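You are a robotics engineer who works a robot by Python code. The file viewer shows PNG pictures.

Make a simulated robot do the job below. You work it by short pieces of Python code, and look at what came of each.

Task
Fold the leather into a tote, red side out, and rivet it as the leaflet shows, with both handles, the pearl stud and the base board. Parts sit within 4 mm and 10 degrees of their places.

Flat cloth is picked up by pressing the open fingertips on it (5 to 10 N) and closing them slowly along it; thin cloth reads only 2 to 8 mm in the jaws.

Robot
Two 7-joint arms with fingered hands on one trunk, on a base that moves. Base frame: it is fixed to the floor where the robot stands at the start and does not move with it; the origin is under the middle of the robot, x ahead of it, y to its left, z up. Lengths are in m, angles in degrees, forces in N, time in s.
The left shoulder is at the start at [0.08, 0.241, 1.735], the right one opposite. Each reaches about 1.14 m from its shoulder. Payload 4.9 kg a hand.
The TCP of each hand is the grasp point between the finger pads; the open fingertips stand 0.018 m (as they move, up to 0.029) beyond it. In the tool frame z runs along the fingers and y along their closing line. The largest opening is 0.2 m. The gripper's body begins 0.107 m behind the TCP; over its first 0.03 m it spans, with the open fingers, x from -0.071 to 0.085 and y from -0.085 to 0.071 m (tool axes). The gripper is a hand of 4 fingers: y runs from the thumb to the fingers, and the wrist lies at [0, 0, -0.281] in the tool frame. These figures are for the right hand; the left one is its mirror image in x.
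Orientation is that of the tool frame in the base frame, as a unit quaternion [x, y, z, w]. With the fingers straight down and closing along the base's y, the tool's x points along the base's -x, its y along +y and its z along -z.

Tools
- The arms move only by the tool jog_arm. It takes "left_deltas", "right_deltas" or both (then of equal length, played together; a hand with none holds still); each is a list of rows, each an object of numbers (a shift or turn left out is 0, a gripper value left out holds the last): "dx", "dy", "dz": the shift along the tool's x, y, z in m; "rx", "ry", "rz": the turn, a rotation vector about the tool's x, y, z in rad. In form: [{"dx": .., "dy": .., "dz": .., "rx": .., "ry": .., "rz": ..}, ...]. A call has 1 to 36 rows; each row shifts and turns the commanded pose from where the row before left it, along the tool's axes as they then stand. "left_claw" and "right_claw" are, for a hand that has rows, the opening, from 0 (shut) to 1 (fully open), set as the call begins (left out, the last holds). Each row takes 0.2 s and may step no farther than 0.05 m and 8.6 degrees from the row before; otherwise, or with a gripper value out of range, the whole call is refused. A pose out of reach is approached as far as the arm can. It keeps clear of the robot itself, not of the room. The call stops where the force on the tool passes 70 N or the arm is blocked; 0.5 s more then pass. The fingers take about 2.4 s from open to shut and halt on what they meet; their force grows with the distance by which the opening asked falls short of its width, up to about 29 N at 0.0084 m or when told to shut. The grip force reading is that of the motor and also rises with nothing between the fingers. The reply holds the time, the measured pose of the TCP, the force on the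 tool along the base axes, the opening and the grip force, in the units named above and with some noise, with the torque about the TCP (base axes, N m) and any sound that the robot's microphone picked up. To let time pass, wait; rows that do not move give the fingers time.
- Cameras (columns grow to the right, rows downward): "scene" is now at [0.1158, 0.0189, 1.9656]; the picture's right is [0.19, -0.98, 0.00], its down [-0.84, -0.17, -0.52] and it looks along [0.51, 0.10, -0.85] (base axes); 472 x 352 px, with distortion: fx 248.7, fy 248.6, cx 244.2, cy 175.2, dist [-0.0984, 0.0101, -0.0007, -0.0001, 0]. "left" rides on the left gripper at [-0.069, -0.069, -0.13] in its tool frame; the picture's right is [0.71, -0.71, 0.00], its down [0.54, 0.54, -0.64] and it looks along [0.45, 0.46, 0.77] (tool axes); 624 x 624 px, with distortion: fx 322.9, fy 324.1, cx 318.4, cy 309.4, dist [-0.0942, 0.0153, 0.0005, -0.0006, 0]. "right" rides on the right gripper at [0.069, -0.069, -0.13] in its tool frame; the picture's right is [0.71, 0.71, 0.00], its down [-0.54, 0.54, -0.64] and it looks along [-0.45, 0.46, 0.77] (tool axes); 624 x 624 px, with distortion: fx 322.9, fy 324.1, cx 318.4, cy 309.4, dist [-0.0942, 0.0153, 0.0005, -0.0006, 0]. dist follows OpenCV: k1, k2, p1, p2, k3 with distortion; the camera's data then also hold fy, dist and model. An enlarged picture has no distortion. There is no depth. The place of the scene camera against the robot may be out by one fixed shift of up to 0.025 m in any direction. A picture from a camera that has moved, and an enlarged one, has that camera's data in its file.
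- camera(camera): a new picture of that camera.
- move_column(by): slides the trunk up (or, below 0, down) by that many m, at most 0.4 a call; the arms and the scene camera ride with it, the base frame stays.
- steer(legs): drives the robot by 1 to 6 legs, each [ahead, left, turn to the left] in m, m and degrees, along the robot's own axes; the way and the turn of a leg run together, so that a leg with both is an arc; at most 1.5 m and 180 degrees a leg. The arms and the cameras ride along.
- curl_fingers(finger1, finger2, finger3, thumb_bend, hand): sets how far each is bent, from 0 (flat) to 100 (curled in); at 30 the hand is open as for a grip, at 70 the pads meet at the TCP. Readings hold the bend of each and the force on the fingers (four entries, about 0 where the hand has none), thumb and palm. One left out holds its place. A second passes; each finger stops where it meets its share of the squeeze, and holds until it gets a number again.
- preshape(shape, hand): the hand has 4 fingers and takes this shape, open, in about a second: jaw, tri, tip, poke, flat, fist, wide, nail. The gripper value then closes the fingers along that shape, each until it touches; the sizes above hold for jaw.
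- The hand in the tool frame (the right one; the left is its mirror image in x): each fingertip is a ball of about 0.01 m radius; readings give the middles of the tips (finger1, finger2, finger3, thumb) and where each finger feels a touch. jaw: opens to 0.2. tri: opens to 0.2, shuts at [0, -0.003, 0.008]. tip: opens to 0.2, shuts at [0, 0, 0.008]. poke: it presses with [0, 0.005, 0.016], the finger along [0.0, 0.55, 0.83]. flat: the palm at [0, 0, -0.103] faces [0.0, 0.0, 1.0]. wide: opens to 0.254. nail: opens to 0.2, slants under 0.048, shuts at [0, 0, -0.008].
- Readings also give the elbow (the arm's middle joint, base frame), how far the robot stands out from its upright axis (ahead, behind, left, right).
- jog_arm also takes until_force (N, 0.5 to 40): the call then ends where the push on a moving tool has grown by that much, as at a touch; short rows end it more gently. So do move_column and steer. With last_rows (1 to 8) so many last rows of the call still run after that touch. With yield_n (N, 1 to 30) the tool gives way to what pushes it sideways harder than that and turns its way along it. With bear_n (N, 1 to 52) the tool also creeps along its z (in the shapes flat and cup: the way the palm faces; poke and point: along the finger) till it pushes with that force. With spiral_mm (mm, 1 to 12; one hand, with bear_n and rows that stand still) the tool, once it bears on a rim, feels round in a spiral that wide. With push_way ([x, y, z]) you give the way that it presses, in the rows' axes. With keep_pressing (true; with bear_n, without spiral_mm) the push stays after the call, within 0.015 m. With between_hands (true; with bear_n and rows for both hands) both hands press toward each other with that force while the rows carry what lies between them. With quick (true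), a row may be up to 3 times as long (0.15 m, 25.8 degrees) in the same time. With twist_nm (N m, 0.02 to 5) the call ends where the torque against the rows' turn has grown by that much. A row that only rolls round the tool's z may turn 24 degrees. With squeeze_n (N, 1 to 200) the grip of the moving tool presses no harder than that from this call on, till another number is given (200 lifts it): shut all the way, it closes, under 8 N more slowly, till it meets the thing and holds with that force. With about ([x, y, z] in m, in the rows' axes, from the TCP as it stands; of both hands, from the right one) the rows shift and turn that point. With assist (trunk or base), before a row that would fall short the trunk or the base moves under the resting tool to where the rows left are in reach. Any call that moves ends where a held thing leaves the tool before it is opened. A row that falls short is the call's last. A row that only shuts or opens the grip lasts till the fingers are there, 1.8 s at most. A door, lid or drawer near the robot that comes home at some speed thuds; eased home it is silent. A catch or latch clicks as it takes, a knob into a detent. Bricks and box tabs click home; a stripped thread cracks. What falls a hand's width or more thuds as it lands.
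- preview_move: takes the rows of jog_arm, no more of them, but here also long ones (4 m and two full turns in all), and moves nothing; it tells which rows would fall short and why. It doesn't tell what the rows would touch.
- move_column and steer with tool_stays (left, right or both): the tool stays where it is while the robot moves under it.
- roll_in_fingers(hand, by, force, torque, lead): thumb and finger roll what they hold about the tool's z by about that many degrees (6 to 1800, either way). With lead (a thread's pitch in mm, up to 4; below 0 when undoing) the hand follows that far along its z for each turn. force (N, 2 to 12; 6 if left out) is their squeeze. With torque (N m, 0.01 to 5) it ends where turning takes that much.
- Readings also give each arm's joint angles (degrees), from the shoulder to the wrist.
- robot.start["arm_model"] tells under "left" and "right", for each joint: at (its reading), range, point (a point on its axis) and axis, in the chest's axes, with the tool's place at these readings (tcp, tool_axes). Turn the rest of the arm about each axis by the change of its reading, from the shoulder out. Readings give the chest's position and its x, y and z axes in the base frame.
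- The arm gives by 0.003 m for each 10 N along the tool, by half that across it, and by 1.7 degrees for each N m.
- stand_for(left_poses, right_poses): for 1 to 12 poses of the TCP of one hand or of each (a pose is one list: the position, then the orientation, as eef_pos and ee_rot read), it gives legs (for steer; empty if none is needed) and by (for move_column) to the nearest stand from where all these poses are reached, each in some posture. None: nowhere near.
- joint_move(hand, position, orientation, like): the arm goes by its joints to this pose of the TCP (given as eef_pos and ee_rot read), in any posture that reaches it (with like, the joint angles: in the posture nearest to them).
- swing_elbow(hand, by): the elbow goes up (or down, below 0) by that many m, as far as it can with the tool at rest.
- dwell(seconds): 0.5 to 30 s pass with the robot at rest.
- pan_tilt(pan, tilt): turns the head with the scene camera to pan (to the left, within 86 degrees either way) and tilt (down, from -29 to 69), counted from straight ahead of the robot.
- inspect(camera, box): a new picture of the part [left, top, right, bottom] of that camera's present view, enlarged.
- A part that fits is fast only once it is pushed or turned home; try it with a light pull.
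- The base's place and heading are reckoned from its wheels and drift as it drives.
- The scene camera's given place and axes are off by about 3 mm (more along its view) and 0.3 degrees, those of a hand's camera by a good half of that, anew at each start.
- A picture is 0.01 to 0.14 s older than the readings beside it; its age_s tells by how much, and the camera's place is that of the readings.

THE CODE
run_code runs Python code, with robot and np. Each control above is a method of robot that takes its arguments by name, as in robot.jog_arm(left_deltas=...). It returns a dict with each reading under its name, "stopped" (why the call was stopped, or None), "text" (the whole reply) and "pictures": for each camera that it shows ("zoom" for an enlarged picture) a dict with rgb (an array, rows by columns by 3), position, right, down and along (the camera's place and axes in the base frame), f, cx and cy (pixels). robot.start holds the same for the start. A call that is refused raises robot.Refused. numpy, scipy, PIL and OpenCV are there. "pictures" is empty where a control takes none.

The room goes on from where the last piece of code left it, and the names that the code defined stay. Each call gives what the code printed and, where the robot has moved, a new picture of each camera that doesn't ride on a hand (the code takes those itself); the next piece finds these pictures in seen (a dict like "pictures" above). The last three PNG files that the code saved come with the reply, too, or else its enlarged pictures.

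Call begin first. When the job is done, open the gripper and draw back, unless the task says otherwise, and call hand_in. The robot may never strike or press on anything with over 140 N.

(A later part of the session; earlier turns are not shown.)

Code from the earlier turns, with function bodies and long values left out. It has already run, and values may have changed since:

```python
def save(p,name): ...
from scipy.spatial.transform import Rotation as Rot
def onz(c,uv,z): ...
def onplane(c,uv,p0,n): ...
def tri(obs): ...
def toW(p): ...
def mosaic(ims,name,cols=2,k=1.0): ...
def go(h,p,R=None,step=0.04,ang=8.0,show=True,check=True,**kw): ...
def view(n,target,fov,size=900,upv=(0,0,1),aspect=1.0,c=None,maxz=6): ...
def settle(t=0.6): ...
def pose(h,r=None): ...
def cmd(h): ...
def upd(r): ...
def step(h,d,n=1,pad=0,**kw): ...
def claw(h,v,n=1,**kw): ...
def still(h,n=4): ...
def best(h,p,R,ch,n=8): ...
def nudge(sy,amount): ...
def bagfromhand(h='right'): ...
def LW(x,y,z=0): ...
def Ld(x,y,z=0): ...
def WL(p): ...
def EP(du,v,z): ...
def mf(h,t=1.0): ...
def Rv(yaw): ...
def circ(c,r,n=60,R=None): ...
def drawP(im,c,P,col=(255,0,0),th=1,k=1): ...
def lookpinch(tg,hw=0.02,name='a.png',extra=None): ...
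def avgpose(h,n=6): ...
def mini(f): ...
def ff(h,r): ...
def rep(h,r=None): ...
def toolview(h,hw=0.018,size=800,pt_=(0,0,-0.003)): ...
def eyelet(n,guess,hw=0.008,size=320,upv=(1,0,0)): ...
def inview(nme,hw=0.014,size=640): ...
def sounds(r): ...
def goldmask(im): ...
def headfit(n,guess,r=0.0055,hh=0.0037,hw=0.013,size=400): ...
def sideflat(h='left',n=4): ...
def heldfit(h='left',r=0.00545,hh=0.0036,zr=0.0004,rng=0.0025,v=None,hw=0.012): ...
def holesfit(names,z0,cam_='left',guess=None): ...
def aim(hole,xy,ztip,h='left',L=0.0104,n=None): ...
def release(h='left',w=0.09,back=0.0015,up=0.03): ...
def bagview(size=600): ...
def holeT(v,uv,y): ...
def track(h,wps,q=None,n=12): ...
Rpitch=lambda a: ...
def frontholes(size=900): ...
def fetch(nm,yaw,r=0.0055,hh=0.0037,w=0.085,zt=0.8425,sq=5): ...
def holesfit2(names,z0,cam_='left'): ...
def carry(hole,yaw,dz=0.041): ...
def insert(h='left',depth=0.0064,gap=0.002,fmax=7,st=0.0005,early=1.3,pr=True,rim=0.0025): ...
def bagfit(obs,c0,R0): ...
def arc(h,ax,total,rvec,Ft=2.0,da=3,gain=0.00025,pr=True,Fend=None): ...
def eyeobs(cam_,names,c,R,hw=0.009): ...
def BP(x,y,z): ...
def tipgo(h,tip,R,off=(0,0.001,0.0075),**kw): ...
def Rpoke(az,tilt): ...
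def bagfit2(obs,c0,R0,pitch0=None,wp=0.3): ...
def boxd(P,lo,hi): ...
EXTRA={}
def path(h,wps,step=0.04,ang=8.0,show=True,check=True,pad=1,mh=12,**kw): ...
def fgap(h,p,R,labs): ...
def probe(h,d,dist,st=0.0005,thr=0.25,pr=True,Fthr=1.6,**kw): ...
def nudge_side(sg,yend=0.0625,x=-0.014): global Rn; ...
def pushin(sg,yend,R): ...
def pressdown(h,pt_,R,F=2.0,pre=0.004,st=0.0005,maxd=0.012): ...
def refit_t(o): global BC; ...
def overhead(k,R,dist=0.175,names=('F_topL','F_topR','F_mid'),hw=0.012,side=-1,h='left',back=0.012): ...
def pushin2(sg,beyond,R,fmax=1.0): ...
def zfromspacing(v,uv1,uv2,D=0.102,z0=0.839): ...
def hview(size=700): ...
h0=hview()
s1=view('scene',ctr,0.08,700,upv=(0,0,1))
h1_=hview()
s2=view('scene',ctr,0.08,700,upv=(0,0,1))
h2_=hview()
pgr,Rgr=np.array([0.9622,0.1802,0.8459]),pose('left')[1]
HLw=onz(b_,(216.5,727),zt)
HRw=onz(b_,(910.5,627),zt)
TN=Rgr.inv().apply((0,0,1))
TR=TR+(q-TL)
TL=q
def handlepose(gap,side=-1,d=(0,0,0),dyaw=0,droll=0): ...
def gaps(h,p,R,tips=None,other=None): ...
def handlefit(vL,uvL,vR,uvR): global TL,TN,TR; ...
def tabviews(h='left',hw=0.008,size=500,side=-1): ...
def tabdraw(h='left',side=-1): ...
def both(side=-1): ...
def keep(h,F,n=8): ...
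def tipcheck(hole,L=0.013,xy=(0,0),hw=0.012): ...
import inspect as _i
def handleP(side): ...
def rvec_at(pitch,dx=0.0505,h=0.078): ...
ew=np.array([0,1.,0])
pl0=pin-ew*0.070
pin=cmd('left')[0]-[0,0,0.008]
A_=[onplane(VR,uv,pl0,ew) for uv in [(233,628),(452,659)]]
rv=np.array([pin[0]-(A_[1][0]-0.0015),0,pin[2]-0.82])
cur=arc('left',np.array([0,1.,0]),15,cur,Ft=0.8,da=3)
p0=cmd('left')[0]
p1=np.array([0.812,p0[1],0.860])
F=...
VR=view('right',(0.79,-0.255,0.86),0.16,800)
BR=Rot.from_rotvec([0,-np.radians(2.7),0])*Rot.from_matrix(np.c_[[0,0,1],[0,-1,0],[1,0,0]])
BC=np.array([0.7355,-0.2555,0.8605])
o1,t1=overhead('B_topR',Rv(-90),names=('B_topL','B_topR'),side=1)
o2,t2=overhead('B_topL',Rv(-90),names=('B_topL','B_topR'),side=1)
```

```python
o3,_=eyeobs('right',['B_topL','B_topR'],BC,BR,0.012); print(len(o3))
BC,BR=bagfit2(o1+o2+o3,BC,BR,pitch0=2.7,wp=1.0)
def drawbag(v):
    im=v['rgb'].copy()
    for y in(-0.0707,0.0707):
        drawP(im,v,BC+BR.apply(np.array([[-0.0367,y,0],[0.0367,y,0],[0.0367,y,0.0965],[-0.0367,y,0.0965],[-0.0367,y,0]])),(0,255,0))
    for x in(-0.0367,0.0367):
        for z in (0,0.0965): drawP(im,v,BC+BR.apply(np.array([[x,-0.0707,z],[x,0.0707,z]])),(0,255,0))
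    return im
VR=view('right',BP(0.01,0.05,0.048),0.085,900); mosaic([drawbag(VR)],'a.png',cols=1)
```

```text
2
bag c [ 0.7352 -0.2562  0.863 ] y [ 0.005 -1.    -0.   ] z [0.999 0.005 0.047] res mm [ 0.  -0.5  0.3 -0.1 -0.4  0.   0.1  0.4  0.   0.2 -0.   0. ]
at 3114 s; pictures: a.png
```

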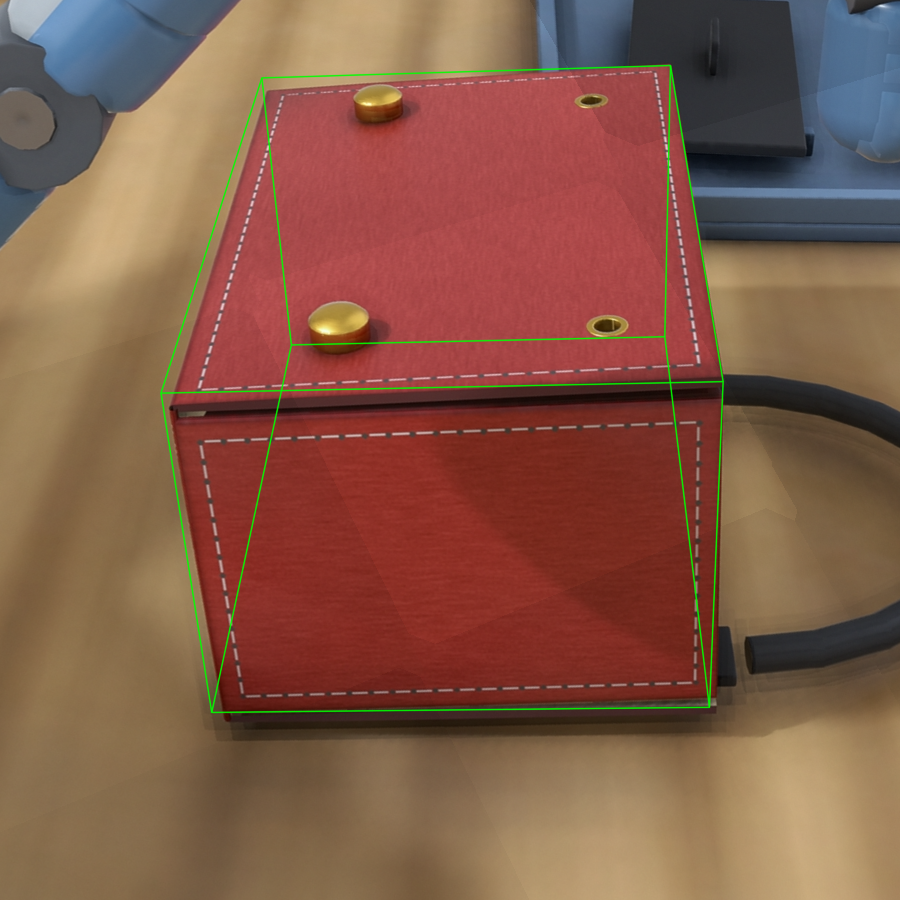

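```python
BC,BR=bagfit2(o1+o2+o3,BC,BR,pitch0=4.3,wp=2.0)
go('left',(0.86,-0.1,0.95),Rv(-90),show=False)
go('left',(0.975,0.025,0.92),Rv(-120),show=False,claw=0.09); settle(0.6); rep('left')
r=upd(robot.curl_fingers(hand='left',finger2=76,thumb_bend=76)); print(r['left_bend']); rep('left',r)
r=still('left',4); rep('left',r)
claw('left',0.09,2); r=rep('left'); print(r['left_bend'])
V=view('left',(0.92,0.03,0.838),0.12,900,upv=(1,0,0)); save(V,'a.png')
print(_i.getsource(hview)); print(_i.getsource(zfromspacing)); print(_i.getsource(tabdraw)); print(TL,TR,TN,pgr,Rgr.apply((0,1,0)),HLw,HRw,s1,s2,h0,h1_,h2_)
```

```text
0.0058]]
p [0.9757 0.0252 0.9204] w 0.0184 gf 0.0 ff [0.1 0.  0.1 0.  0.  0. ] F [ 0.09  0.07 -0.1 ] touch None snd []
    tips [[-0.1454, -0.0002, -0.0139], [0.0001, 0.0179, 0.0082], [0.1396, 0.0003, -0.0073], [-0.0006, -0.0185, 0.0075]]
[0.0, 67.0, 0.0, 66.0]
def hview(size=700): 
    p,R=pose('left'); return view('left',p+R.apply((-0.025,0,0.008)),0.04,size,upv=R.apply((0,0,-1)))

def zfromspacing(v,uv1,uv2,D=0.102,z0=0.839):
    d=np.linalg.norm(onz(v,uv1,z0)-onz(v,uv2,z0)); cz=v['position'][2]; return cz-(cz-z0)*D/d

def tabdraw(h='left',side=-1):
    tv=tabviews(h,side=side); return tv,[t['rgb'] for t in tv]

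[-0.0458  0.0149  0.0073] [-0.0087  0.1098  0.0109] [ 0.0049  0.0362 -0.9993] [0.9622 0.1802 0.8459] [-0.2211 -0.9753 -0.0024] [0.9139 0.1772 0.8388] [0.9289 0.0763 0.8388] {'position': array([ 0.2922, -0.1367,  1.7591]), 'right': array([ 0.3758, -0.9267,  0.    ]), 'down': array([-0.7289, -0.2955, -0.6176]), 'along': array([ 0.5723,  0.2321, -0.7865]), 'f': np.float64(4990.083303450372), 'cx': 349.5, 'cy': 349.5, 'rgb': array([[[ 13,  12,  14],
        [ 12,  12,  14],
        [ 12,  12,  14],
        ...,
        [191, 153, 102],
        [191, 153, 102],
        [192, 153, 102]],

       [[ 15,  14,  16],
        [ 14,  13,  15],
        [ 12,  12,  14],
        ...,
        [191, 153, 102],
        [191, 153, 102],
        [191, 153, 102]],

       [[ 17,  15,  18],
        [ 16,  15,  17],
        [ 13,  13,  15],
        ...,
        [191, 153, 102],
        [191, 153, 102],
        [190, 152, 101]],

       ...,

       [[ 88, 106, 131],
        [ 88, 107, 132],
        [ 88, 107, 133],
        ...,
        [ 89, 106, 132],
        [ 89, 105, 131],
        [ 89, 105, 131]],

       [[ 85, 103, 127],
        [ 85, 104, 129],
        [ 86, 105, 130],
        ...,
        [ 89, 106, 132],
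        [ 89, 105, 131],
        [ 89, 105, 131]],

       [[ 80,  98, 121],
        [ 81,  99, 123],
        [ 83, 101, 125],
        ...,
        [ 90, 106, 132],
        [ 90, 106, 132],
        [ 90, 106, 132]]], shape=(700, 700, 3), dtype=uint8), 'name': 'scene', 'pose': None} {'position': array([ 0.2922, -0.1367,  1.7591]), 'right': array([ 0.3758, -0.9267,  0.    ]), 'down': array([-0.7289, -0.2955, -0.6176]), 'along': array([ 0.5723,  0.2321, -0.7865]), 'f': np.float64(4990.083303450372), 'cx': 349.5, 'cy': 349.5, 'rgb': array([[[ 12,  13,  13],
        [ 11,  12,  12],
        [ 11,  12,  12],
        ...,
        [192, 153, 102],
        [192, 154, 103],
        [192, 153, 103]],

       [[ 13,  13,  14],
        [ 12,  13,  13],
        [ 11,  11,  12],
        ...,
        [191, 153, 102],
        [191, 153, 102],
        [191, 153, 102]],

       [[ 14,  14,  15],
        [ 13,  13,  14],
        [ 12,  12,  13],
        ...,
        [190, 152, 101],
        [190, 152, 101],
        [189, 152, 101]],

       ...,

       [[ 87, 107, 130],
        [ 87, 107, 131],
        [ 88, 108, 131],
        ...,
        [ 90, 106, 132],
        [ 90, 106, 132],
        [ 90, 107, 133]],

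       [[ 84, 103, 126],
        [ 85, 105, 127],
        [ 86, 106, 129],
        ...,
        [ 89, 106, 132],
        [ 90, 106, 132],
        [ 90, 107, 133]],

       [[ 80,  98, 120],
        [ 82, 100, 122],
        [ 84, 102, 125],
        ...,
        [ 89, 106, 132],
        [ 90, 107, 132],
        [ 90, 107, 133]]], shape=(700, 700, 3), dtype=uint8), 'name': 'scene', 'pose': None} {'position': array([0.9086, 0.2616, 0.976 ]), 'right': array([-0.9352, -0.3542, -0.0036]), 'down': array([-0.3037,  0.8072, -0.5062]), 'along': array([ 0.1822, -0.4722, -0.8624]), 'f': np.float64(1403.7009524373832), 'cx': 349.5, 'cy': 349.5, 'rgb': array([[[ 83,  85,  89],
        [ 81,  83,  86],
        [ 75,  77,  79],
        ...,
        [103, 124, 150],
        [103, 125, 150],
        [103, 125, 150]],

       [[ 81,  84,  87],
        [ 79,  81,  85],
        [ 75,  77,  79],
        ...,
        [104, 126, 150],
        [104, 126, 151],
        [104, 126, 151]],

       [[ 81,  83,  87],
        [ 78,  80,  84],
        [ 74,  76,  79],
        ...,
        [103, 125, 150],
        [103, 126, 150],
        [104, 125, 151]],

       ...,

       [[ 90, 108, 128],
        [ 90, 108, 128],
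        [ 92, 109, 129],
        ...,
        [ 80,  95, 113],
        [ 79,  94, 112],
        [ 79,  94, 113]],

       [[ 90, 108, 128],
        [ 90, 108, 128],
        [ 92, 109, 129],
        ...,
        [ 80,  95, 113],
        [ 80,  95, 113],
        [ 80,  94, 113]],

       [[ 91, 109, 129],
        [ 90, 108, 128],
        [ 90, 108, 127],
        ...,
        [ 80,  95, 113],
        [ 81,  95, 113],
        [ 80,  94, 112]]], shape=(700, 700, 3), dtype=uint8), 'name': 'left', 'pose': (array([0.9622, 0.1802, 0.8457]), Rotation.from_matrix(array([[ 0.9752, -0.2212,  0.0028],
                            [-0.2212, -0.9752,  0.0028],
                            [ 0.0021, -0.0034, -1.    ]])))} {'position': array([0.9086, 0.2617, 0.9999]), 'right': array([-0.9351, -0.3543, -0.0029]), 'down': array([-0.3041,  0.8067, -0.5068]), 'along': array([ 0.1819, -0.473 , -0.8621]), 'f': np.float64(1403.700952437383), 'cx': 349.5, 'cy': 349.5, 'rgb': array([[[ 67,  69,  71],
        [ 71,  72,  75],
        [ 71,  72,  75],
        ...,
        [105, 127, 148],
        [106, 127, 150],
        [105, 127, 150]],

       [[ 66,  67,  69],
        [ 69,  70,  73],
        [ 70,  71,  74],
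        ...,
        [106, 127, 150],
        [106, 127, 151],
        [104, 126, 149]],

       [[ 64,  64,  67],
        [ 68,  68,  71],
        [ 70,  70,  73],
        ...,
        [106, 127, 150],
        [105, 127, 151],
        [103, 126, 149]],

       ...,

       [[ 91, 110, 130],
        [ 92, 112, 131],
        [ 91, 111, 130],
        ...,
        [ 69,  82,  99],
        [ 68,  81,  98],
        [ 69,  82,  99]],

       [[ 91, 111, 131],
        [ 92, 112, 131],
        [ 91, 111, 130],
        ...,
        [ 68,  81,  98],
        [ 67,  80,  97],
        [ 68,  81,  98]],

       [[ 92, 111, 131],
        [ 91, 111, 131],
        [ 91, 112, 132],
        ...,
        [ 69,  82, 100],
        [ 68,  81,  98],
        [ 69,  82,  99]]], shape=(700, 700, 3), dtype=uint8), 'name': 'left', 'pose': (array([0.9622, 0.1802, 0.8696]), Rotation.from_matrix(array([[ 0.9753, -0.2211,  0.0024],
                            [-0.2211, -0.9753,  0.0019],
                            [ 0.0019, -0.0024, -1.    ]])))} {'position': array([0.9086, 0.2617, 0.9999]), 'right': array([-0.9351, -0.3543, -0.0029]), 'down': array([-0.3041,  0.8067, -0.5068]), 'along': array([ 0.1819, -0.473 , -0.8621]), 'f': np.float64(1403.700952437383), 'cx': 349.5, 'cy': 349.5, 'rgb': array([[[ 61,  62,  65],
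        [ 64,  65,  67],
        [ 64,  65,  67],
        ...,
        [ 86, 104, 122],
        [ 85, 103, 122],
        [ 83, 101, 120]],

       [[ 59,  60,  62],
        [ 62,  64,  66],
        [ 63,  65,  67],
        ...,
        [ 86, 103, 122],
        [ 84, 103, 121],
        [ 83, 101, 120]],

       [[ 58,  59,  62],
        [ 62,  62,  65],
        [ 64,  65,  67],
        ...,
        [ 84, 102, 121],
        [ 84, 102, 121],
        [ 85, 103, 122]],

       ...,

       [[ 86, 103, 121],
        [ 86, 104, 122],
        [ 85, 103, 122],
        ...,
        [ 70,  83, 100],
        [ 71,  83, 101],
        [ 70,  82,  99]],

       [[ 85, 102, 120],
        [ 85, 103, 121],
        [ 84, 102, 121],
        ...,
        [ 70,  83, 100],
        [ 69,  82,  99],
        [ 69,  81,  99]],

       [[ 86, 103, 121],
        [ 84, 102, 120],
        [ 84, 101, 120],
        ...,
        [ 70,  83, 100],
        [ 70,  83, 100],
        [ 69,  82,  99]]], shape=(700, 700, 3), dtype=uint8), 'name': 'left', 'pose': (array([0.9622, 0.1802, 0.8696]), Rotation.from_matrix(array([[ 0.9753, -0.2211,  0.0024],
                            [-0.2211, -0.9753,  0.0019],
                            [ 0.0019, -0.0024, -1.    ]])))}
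at 3123 s; pictures: scene, a.png
```

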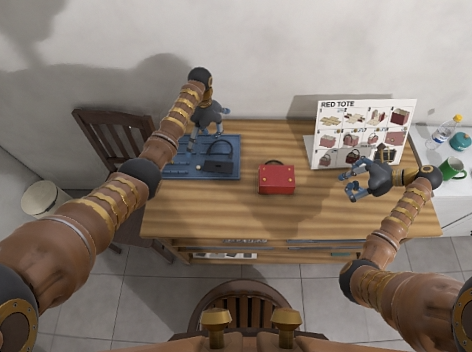

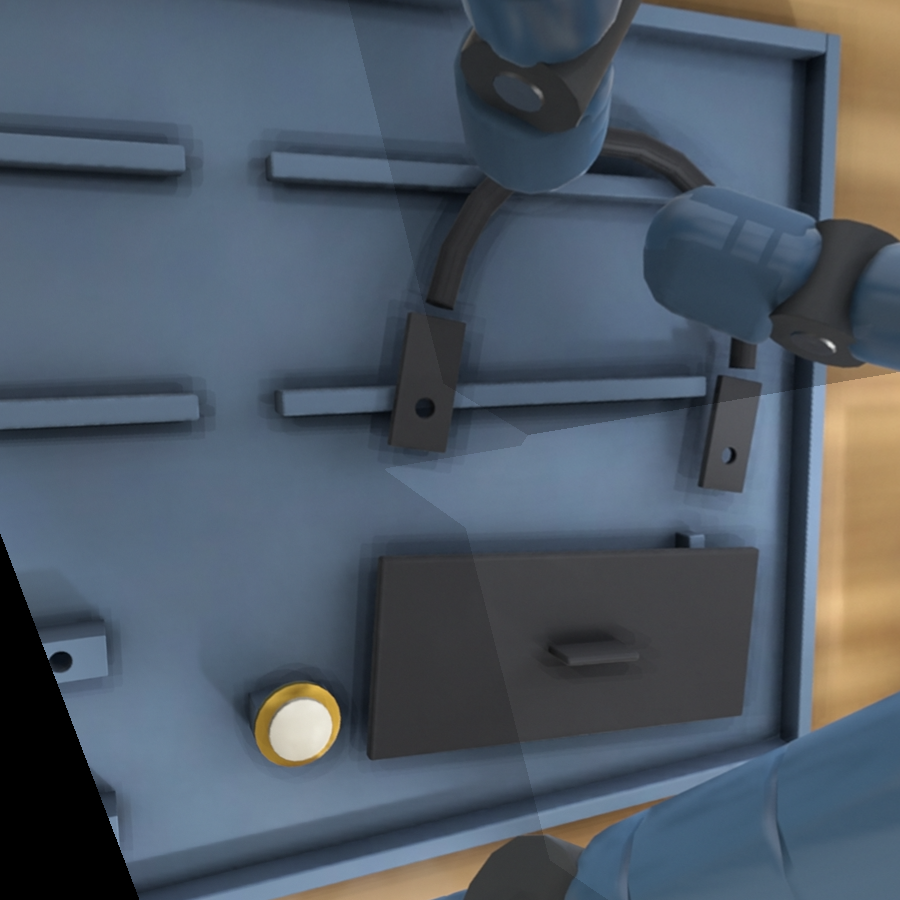

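```python
r=upd(robot.curl_fingers(hand='left',finger2=76,thumb_bend=76)); print(r['left_bend']); rep('left',r)
r=still('left',4); rep('left',r)
claw('left',0.09,2); r=rep('left'); print(r['left_bend'])
print(np.round(BC,4),np.round(BR.apply((0,0,1)),4))
print('holes',onz(V,(425,407),0.839),onz(V,(729,455),0.839),zfromspacing(V,(425,407),(729,455)))
print('pearl',onz(V,(298,724),0.845),onz(V,(301,730),0.849))
print('board',[np.round(onz(V,uv,0.838),4) for uv in [(383,557),(757,548),(743,715),(371,759)]])
```

```text
[0.0, 71.0, 0.0, 68.0]
p [0.9757 0.0252 0.9204] w 0.1331 gf 0.1 ff [0.  0.1 0.1 0.  0.1 0.1] F [-0.19  0.23 -0.1 ] touch None snd []
    tips [[-0.1454, -0.0002, -0.0139], [-0.0005, 0.0096, 0.0035], [0.14, 0.0002, -0.0076], [-0.0002, -0.013, 0.007]]
p [0.9757 0.0252 0.9204] w 0.1327 gf 0.0 ff [0.  0.  0.1 0.1 0.1 0.1] F [-0.05 -0.13  0.18] touch None snd []
    tips [[-0.1454, -0.0002, -0.0139], [0.0002, 0.0073, 0.004], [0.14, 0.0002, -0.0076], [-0.0004, -0.0077, 0.0067]]
p [0.9757 0.0252 0.9204] w 0.0171 gf 0.1 ff [0.  0.  0.1 0.  0.  0. ] F [-0.2 -0.1  0.3] touch None snd []
    tips [[-0.1454, -0.0002, -0.0139], [0.0003, 0.0189, 0.0095], [0.1449, -0.0001, -0.0115], [-0.0004, -0.0196, 0.0081]]
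[0.0, 66.0, 0.0, 66.0]
[ 0.7363 -0.2562  0.8609] [0.9972 0.0053 0.075 ]
holes [0.9316 0.0373 0.839 ] [ 0.9139 -0.0628  0.839 ] 0.8383509396065756
pearl [0.8539 0.0739 0.845 ] [0.8541 0.0741 0.849 ]
board [array([0.8925, 0.0489, 0.838 ]), array([ 0.8831, -0.0764,  0.838 ]), array([ 0.8278, -0.0737,  0.838 ]), array([0.8374, 0.0529, 0.838 ])]
at 3127 s; pictures: scene
```

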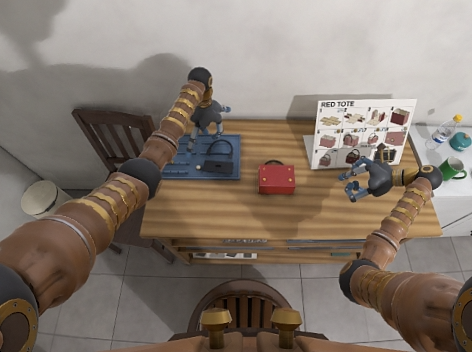

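```python
V2=view('left',(0.965,0.025,0.838),0.045,900,upv=(1,0,0)); im=(255*(V2['rgb']/255.)**0.6).astype(np.uint8)
HLw=np.array([0.9316,0.0373,0.8388]); HRw=np.array([0.9139,-0.0628,0.8388])
wv=(HLw-HRw)/np.linalg.norm(HLw-HRw); av=np.array([wv[1],-wv[0],0])
g=HLw+av*0.0482-wv*0.0042; g[2]=0.838
t=np.radians(-31.3); tv_=np.array([np.cos(t),np.sin(t),0])
drawP(im,V2,np.array([g-tv_*0.015,g+tv_*0.015]),(0,255,0)); drawP(im,V2,circ(g,0.001),(255,0,0))
mosaic([im],'a.png',cols=1); print(g)
```

```text
[0.9783 0.0248 0.838 ]
at 3127 s; pictures: a.png
```

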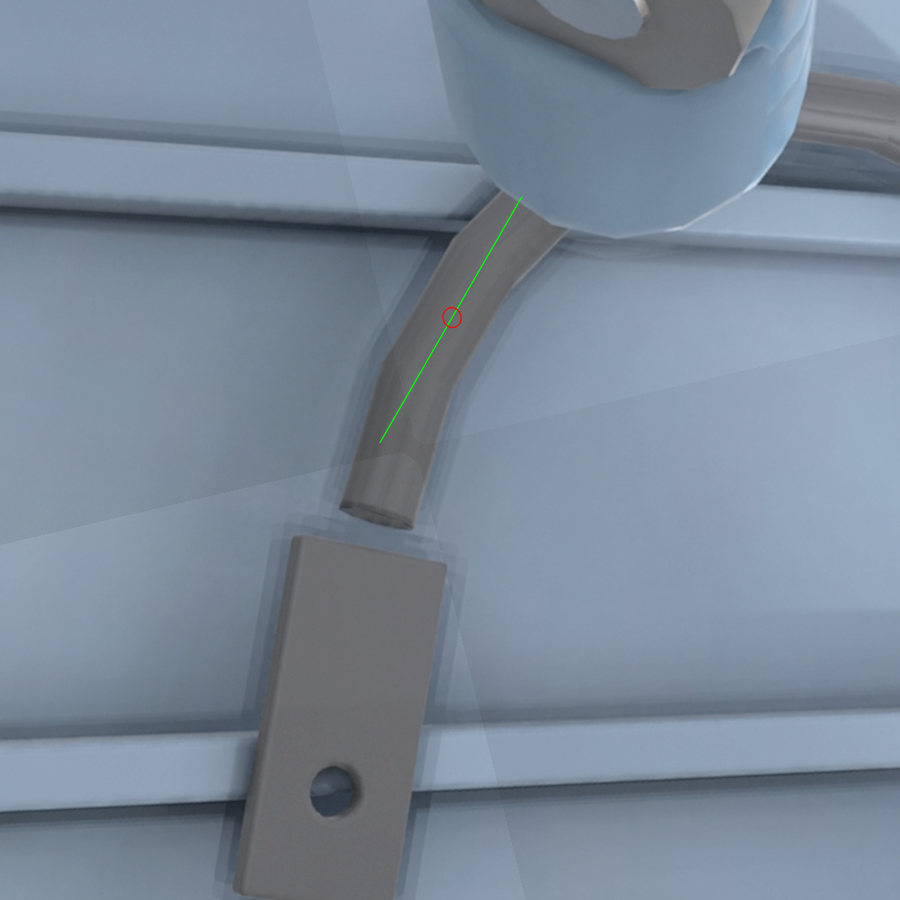

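```python
gR=HRw+av*0.0482+wv*0.0042; gR[2]=0.838; tR=11.3
go('left',(gR[0],gR[1],0.92),Rv(tR-90),show=False)
go('left',(gR[0],gR[1],0.89),Rv(tR-90),step=0.01,show=False); settle(0.6)
V2=view('left',gR-av*0.012,0.045,900,upv=(1,0,0)); im=(255*(V2['rgb']/255.)**0.6).astype(np.uint8)
t=np.radians(tR); tv_=np.array([np.cos(t),np.sin(t),0])
drawP(im,V2,np.array([gR-tv_*0.015,gR+tv_*0.015]),(0,255,0)); drawP(im,V2,circ(gR,0.001),(255,0,0)); drawP(im,V2,circ(HRw,0.0025),(255,0,0))
mosaic([im],'a.png',cols=1); print(gR); rep('left')
```

```text
[ 0.9621 -0.0671  0.838 ]
p [ 0.9622 -0.0666  0.89  ] w 0.0171 gf 0.1 ff [0.1 0.  0.1 0.  0.  0. ] F [-0.06  0.29 -0.09] touch None snd []
    tips [[-0.1454, -0.0002, -0.0139], [0.0003, 0.0189, 0.0095], [0.1449, -0.0001, -0.0115], [-0.0004, -0.0196, 0.0081]]
at 3131 s; pictures: scene, a.png
```

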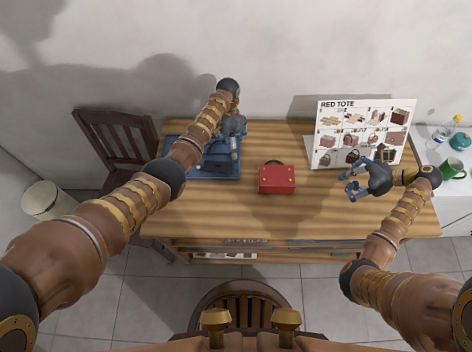

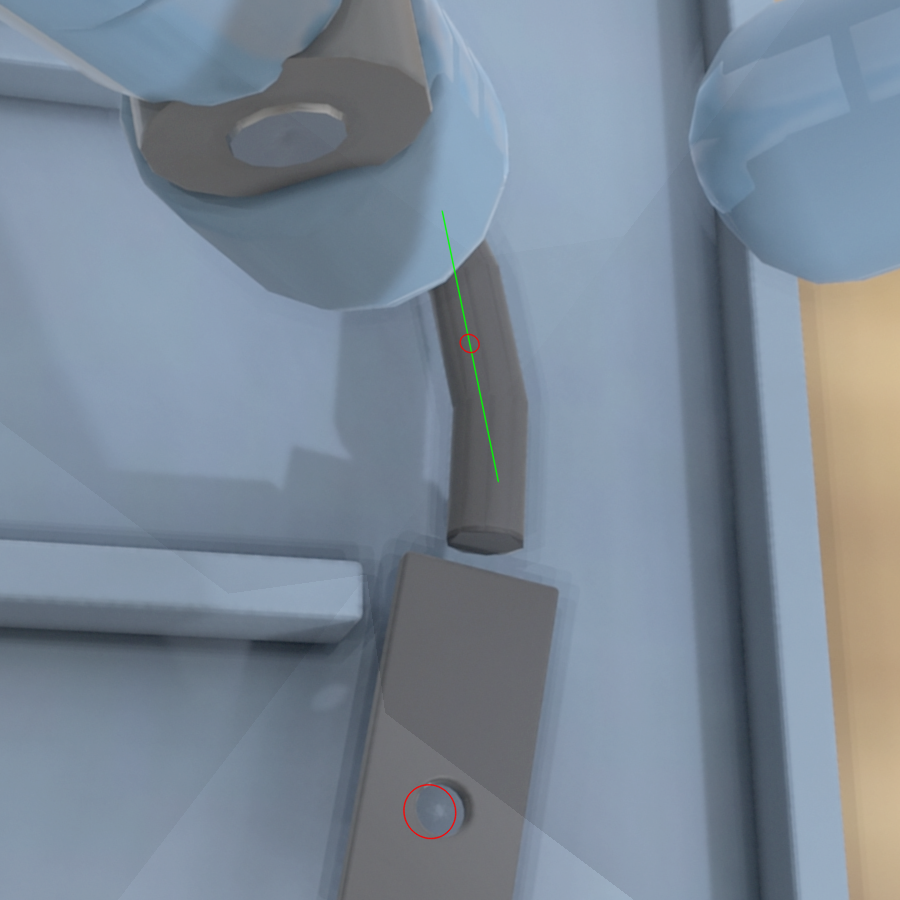

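```python
gR=gR+[0.0002,-0.0008,0]
p0=cmd('left')[0]
step('left',np.array([gR[0],gR[1],0.856])-p0,5); r=step('left',(0,0,0.8462-0.856),5,2); rep('left',r)
assert ff('left',r).sum()<1
for c_ in (0.05,0.03,0.015):
    r=claw('left',c_,3,squeeze_n=6); rep('left',r)
    if ff('left',r)[1]>3: break
save(hview(),'a.png')
```

```text
p [ 0.9623 -0.0678  0.846 ] w 0.0177 gf 0.0 ff [0.  1.7 0.  0.1 0.  0.1] F [-0.03 -0.39  1.37] touch [None, [0.0015, 0.0167, 0.0196], None, None] snd []
    tips [[-0.1454, -0.0002, -0.0139], [0.0003, 0.019, 0.0087], [0.1449, -0.0001, -0.0115], [-0.0004, -0.0196, 0.0081]]
Traceback (most recent call last):
  File "code256", line 4, in <module>
    assert ff('left',r).sum()<1
           ^^^^^^^^^^^^^^^^^^^^
AssertionError
at 3134 s; pictures: scene
```

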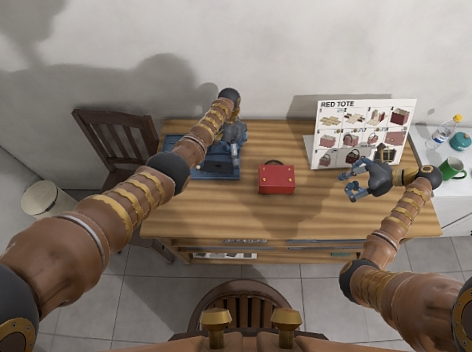

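```python
r=step('left',(0,0,0.0012),1,3); rep('left',r)
for c_ in (0.05,0.03,0.015):
    r=claw('left',c_,3,squeeze_n=6); rep('left',r)
    if ff('left',r)[1]>3: break
save(hview(),'a.png')
```

```text
p [ 0.9622 -0.0676  0.8469] w 0.0175 gf 0.1 ff [0.  0.  0.1 0.  0.  0. ] F [ 0.   -0.07 -0.07] touch None snd []
    tips [[-0.1454, -0.0002, -0.0139], [0.0003, 0.019, 0.0087], [0.1449, -0.0001, -0.0115], [-0.0004, -0.0196, 0.0081]]
p [ 0.9622 -0.0676  0.8469] w 0.0145 gf 5.9 ff [0.1 1.8 0.  0.  1.9 0. ] F [ 0.18  0.03 -0.03] touch [None, [-0.0003, 0.0026, 0.0073], None, [-0.0004, -0.0048, 0.007]] snd []
    tips [[-0.1211, -0.0002, 0.0041], [-0.0006, 0.011, 0.0042], [0.1236, -0.0002, 0.0036], [0.0, -0.0135, 0.0062]]
p [ 0.9622 -0.0676  0.8469] w 0.0145 gf 6.1 ff [0.1 1.9 0.  0.1 1.8 0. ] F [0.22 0.08 0.04] touch [None, [-0.0006, 0.0029, 0.007], None, [-0.0002, -0.0048, 0.0075]] snd []
    tips [[-0.1161, 0.0004, 0.0067], [-0.0006, 0.011, 0.0042], [0.1236, -0.0002, 0.0036], [0.0, -0.0135, 0.0062]]
p [ 0.9622 -0.0676  0.8469] w 0.0145 gf 6.6 ff [0.  1.8 0.  0.  1.8 0. ] F [-0.22 -0.3   0.11] touch [None, [0.0, 0.0033, 0.0068], None, [0.0006, -0.0061, 0.0065]] snd []
    tips [[-0.1142, -0.0002, 0.0063], [-0.0006, 0.011, 0.0042], [0.1236, -0.0002, 0.0036], [0.0, -0.0135, 0.0062]]
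at 3139 s; pictures: scene, a.png
```

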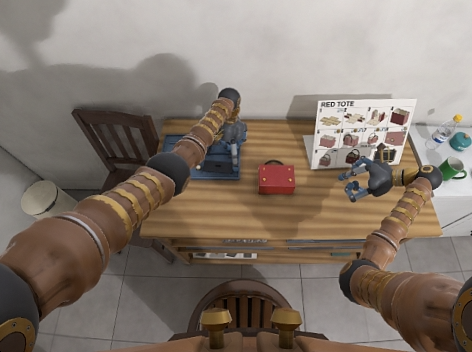

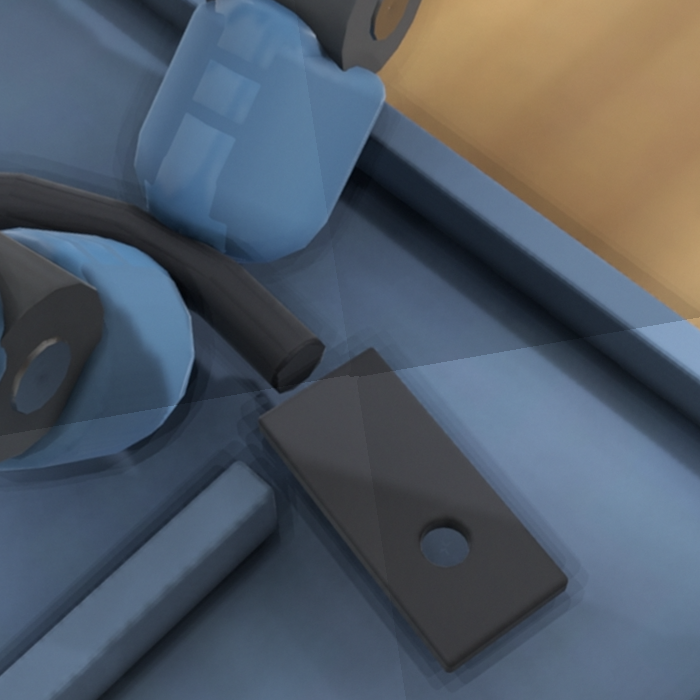

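```python
r=claw('left',0.0,2,squeeze_n=6); rep('left',r); sideflat(); rep('left')
ha=hview()
step('left',(0,0,0.012),8,3); rep('left')
hb=hview(); p,R=pose('left')
V3=view('left',(0.93,-0.02,0.85),0.09,700,upv=(1,0,0))
mosaic([ha['rgb'],hb['rgb'],V3['rgb']],'a.png',cols=3,k=0.7)
```

```text
p [ 0.9622 -0.0676  0.8469] w 0.0133 gf 5.9 ff [0.  2.1 0.  0.1 2.2 0. ] F [ 0.23 -0.16  0.24] touch [None, [0.001, 0.0031, 0.007], None, [0.0, -0.005, 0.0082]] snd []
    tips [[-0.1142, -0.0002, 0.0063], [-0.0006, 0.011, 0.0042], [0.1236, -0.0002, 0.0036], [0.0, -0.0135, 0.0062]]
bend [13.0, 71.0, 12.0, 67.0] [0.1 2.4 0.  0.  2.5 0.1]
p [ 0.9622 -0.0676  0.8469] w 0.1186 gf 2.2 ff [0.1 2.5 0.  0.  2.4 0. ] F [-0.19 -0.24  0.02] touch [None, [0.0002, 0.003, 0.0068], None, [0.0005, -0.0057, 0.0083]] snd []
    tips [[-0.133, -0.0003, -0.0019], [0.0001, 0.0116, 0.0058], [0.1357, -0.0001, -0.0048], [0.0, -0.0135, 0.0062]]
p [ 0.9622 -0.0676  0.8588] w 0.1186 gf 2.5 ff [0.1 2.4 0.1 0.  2.2 0.1] F [ 0.04  0.29 -0.13] touch [None, [-0.0001, 0.0033, 0.0064], None, [-0.0004, -0.005, 0.0082]] snd []
    tips [[-0.133, -0.0003, -0.0019], [0.0001, 0.0116, 0.0058], [0.1357, -0.0001, -0.0048], [0.0, -0.0135, 0.0062]]
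at 3147 s; pictures: scene, a.png
```

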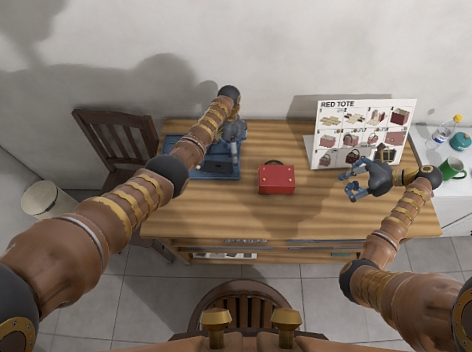

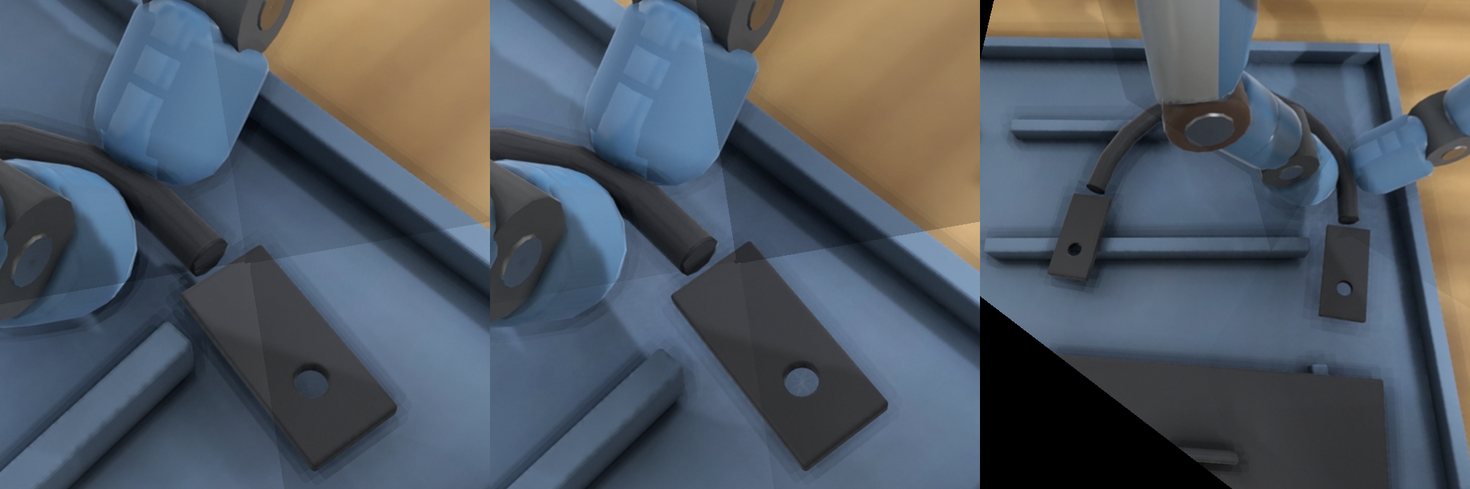

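```python
for z in (0.839,0.845,0.851): print(z,onz(V3,(134.5,354.5),z),onz(V3,(520,411.5),z))
print(HLw,HRw)
VR=view('right',(0.95,-0.01,0.845),0.09,700); save(VR,'a.png')
```

```text
0.839 [0.9317 0.0382 0.839 ] [ 0.9167 -0.0665  0.839 ]
0.845 [0.9296 0.0361 0.845 ] [ 0.9153 -0.0645  0.845 ]
0.851 [0.9276 0.034  0.851 ] [ 0.9138 -0.0624  0.851 ]
[0.9316 0.0373 0.8388] [ 0.9139 -0.0628  0.8388]
at 3147 s; pictures: a.png
```

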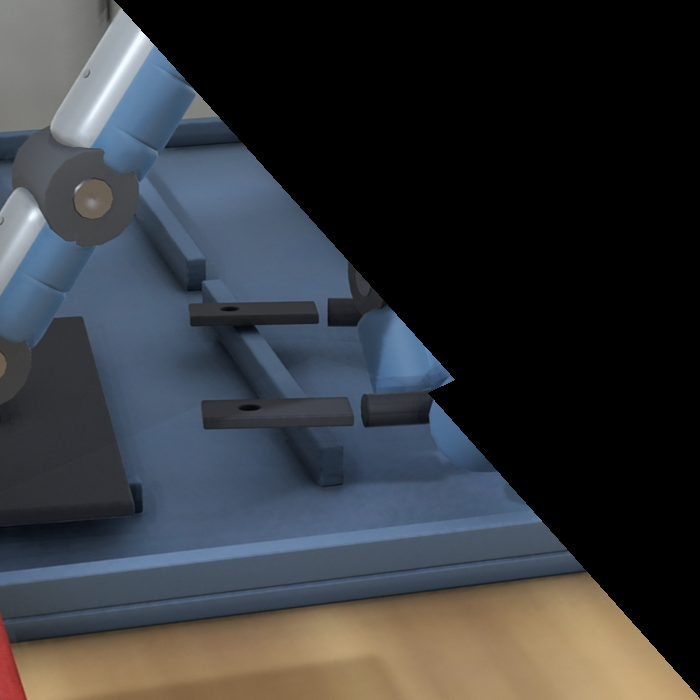

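```python
step('left',(0,0,0.008),6,3); rep('left')
VR2=view('right',(0.95,-0.01,0.845),0.09,700); hc=hview()
mosaic([VR2['rgb'],hc['rgb']],'a.png')
print(tri([(V3,(134.5,354.5)),(VR,(230,309))]),tri([(V3,(520,411.5)),(VR,(248,408))]))
```

```text
p [ 0.9621 -0.0677  0.8668] w 0.1186 gf 2.5 ff [0.  2.3 0.1 0.  2.1 0. ] F [-0.11  0.25 -0.11] touch [None, [0.0002, 0.0025, 0.0078], None, [0.0005, -0.0044, 0.0075]] snd []
    tips [[-0.133, -0.0003, -0.0019], [0.0001, 0.0116, 0.0058], [0.1357, -0.0001, -0.0048], [0.0, -0.0135, 0.0062]]
(array([0.9297, 0.0371, 0.8423]), [array([-0.4,  3.2]), array([ 3., -1.])]) (array([ 0.9126, -0.0617,  0.8526]), [array([-0.3,  3.6]), array([ 3.6, -1.1])])
at 3150 s; pictures: scene, a.png
```

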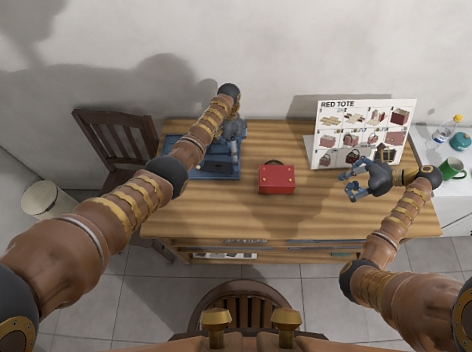

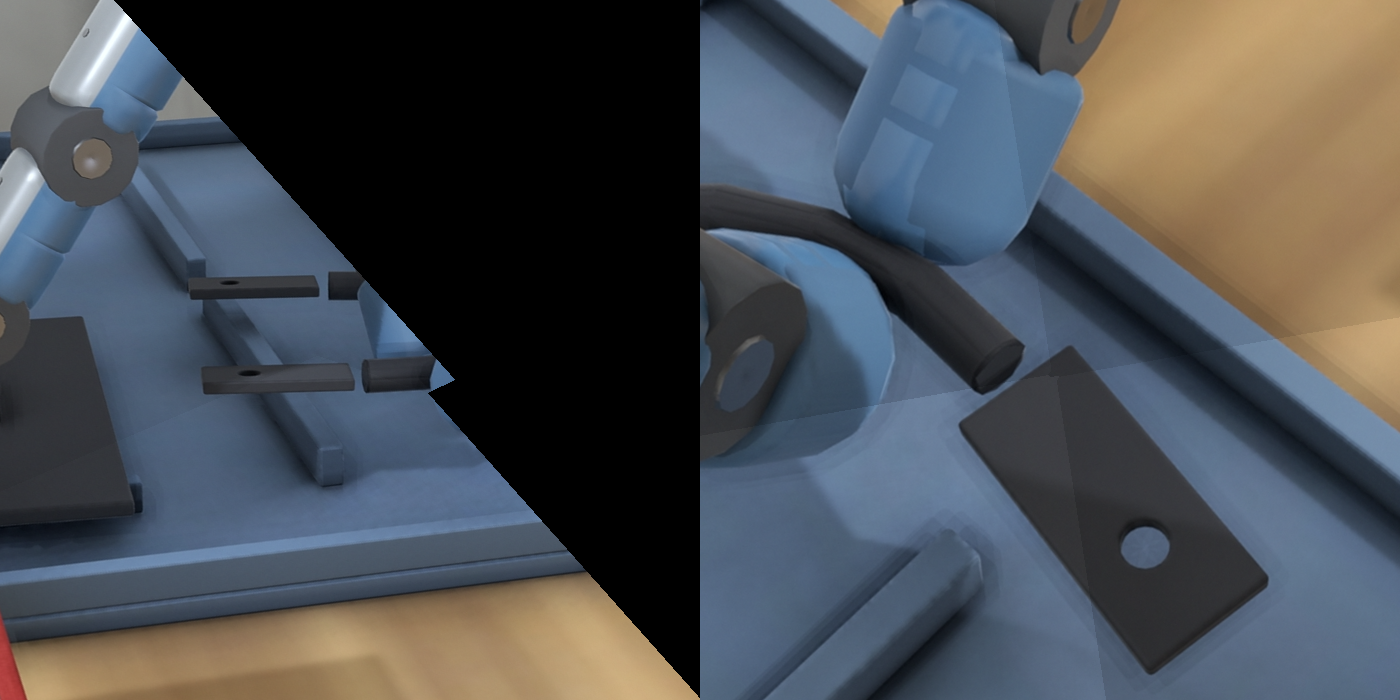

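```python
p,R=cmd('left'); Rz10=Rot.from_euler('z',10,degrees=True)
HRn=np.array([0.922,0.033,0.8388]); off_=p-np.array([0.9139,-0.0628,0]); pn=HRn+Rz10.apply(off_); pn[2]=0.875
step('left',(0,0,0.008),4,1)
go('left',pn,Rz10*R,step=0.008,ang=3,show=False); settle(0.5)
V3=view('left',(0.94,0.08,0.85),0.1,700,upv=(1,0,0))
step('left',(0,0,0.856-0.875),6,1); 
for i in range(8):
    r=step('left',(0,0,-0.001),1,2)
    if abs(toW(r['left_mean force'])[2])>0.8: break
rep('left'); V4=view('left',(0.94,0.08,0.84),0.1,700,upv=(1,0,0))
mosaic([V3['rgb'],V4['rgb']],'a.png')
```

```text
p [0.9691 0.0368 0.8475] w 0.1186 gf 2.2 ff [0.  2.3 0.  0.1 2.5 0. ] F [ 0.01 -0.09 -0.13] touch [None, [0.0001, 0.0027, 0.0084], None, [-0.0003, -0.0055, 0.0079]] snd []
    tips [[-0.133, -0.0003, -0.0019], [0.0001, 0.0111, 0.0059], [0.1357, -0.0001, -0.0048], [0.0, -0.0135, 0.0062]]
at 3163 s; pictures: scene, a.png
```

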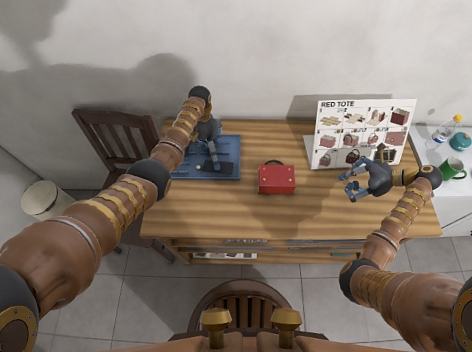

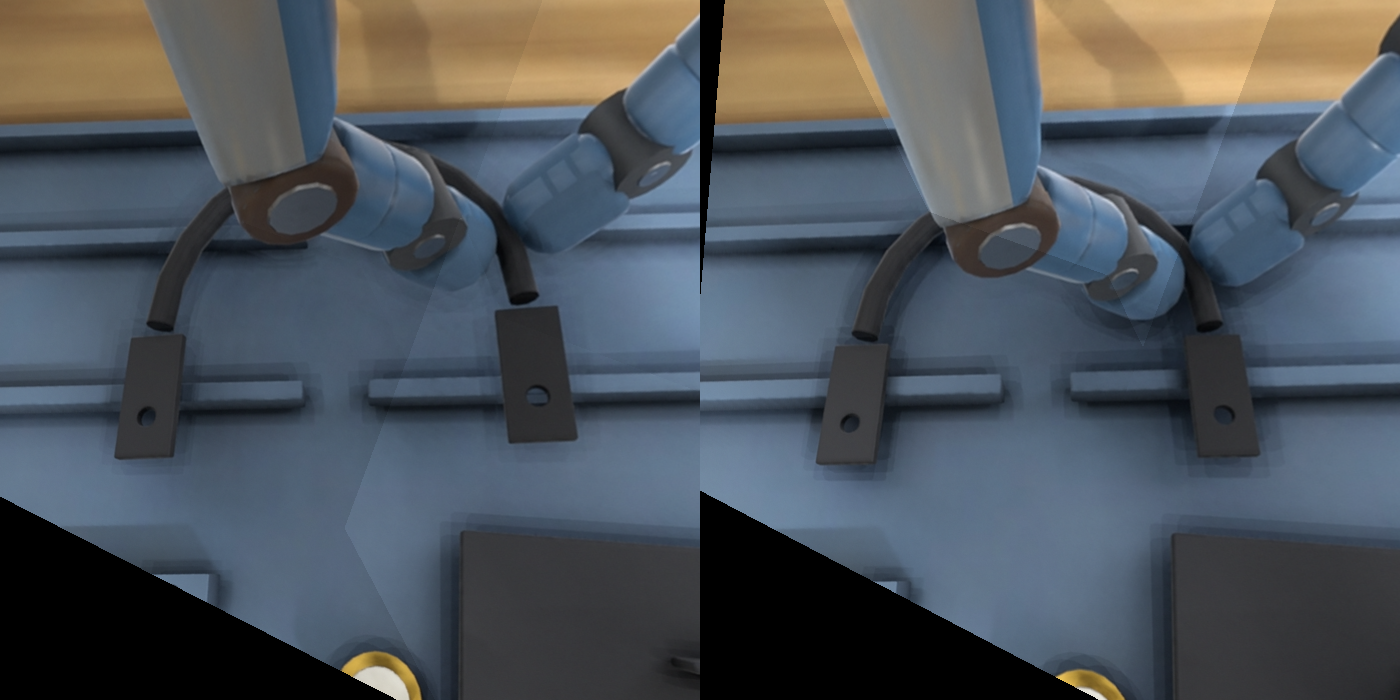

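```python
step('left',(0,0,0.009),4,1); step('left',(0,-0.013,0),5,1); step('left',(0,0,-0.0095),6,2); rep('left')
r=claw('left',0.09,3); rep('left',r)
step('left',(0,0,0.045),8,1)
g=np.array([0.970,0.118,0.838])
go('left',(g[0],g[1],0.895),Rv(-111.3),step=0.015,show=False); settle(0.6)
V2=view('left',(0.945,0.075,0.838),0.075,1000,upv=(1,0,0)); im=(255*(V2['rgb']/255.)**0.7).astype(np.uint8)
t=np.radians(-21.3); tv_=np.array([np.cos(t),np.sin(t),0])
drawP(im,V2,np.array([g-tv_*0.015,g+tv_*0.015]),(0,255,0)); drawP(im,V2,circ(g,0.001),(255,0,0))
mosaic([im],'a.png',cols=1)
```

```text
p [0.9692 0.0238 0.8469] w 0.1186 gf 2.8 ff [0.1 2.3 0.  0.  2.5 0.1] F [-0.48 -0.    0.79] touch [None, [-0.0002, 0.0034, 0.0074], None, [0.0006, -0.0044, 0.0081]] snd []
    tips [[-0.133, -0.0003, -0.0019], [0.0001, 0.0111, 0.0059], [0.1357, -0.0001, -0.0048], [0.0, -0.0135, 0.0062]]
p [0.9692 0.0238 0.8469] w 0.0184 gf 0.1 ff [0.1 0.  0.  0.1 0.1 0. ] F [-0.03 -0.2   0.33] touch None snd []
    tips [[-0.146, -0.0005, -0.0131], [0.0008, 0.0188, 0.008], [0.1437, -0.0003, -0.0116], [-0.0001, -0.0179, 0.0081]]
at 3174 s; pictures: scene, a.png
```

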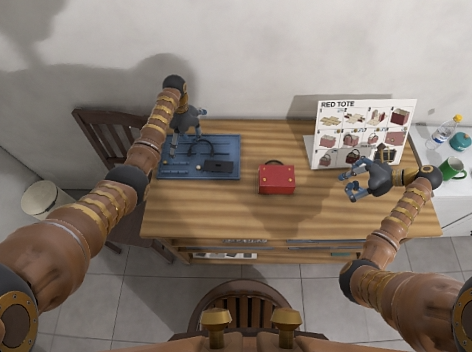

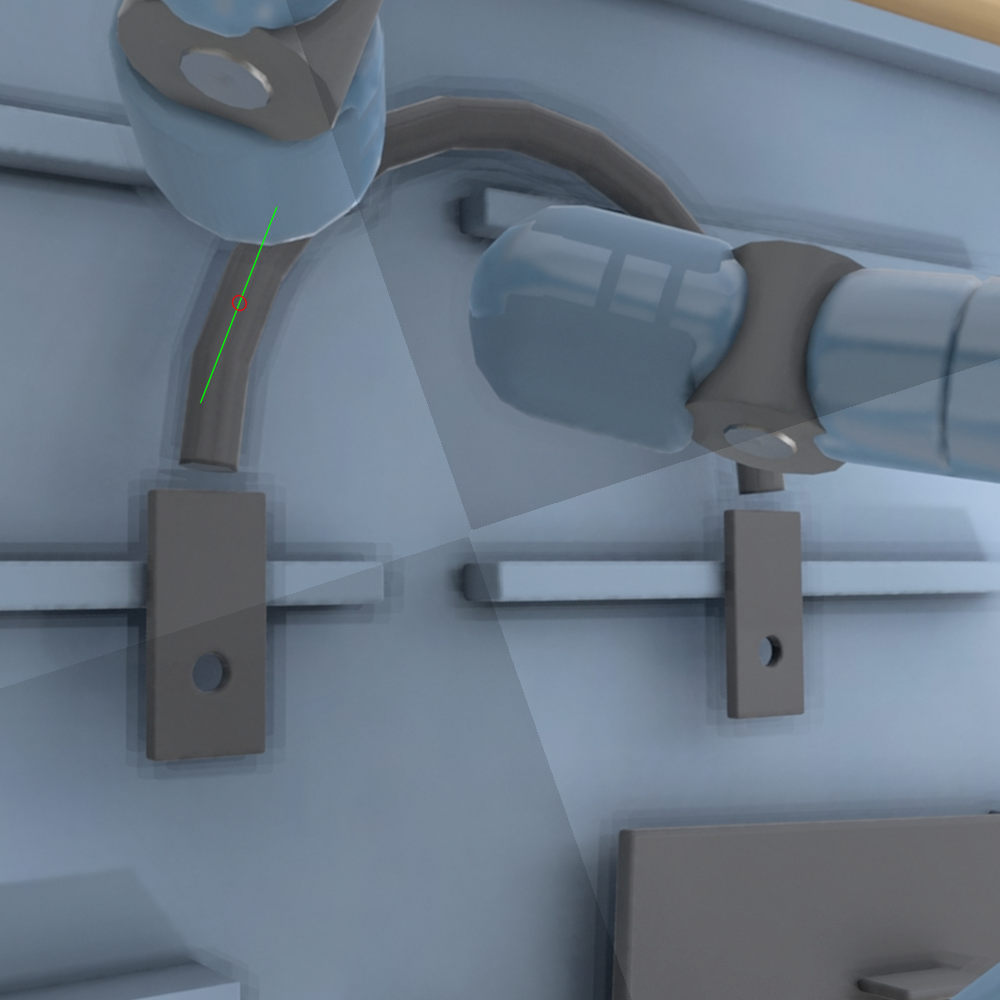

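```python
HLw=onz(V2,(211,672),0.8388); HRw=onz(V2,(771,651),0.8388); print(HLw,HRw,zfromspacing(V2,(211,672),(771,651)))
g=onz(V2,(235,312),0.838); print(g)
p0=cmd('left')[0]
step('left',np.array([g[0],g[1],0.856])-p0,6); r=step('left',(0,0,0.8464-0.856),5,2); rep('left',r)
if ff('left',r).sum()>0.8: r=step('left',(0,0,0.0008),1,3); rep('left',r)
r=claw('left',0.0,3,squeeze_n=6); rep('left',r); sideflat(); rep('left')
pgr,Rgr=pose('left'); ha=hview(); vg=view('left',(0.922,0.07,0.8388),0.075,1000,upv=(1,0,0))
step('left',(0,0,0.024),12,3); rep('left')
hb=hview()
mosaic([ha['rgb'],hb['rgb']],'a.png'); save(vg,'b.png')
```

```text
[0.9205 0.1218 0.8388] [0.9214 0.0193 0.8388] 0.8395922140756557
[0.9686 0.1186 0.838 ]
p [0.9685 0.1184 0.8463] w 0.0185 gf 0.0 ff [0.  0.1 0.  0.  0.1 0. ] F [-0.02  0.01  0.37] touch None snd []
    tips [[-0.1457, 0.0, -0.0115], [0.0008, 0.0188, 0.008], [0.1452, 0.0, -0.0144], [-0.0001, -0.0179, 0.0081]]
p [0.9685 0.1184 0.8463] w 0.0041 gf 5.5 ff [0.1 5.3 0.  0.  5.3 0. ] F [0.08 0.04 0.13] touch [None, [0.0, 0.0033, 0.0073], None, [0.0, -0.0041, 0.0079]] snd []
    tips [[-0.1266, -0.0004, 0.0013], [0.0001, 0.0112, 0.0079], [0.1224, -0.0004, 0.0037], [0.0005, -0.0117, 0.0075]]
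bend [0.0, 69.0, 14.0, 69.0] [0.  5.3 0.  0.1 5.4 0. ]
p [0.9685 0.1184 0.8463] w 0.1286 gf 4.7 ff [0.  5.4 0.  0.  5.4 0. ] F [ 0.14  0.13 -0.19] touch [None, [-0.0004, 0.0037, 0.0076], None, [-0.0002, -0.0034, 0.0083]] snd []
    tips [[-0.1417, -0.0001, -0.0102], [0.0001, 0.0112, 0.0079], [0.1314, -0.0008, -0.0008], [0.0005, -0.0117, 0.0075]]
p [0.9684 0.1184 0.8702] w 0.1286 gf 5.7 ff [0.  5.4 0.  0.  5.5 0. ] F [ 0.07  0.   -0.07] touch [None, [0.0004, 0.0047, 0.0078], None, [0.0009, -0.0043, 0.0079]] snd []
    tips [[-0.1417, -0.0001, -0.0102], [0.0001, 0.0112, 0.0079], [0.1314, -0.0008, -0.0008], [0.0005, -0.0117, 0.0075]]
at 3187 s; pictures: scene, a.png, b.png
```

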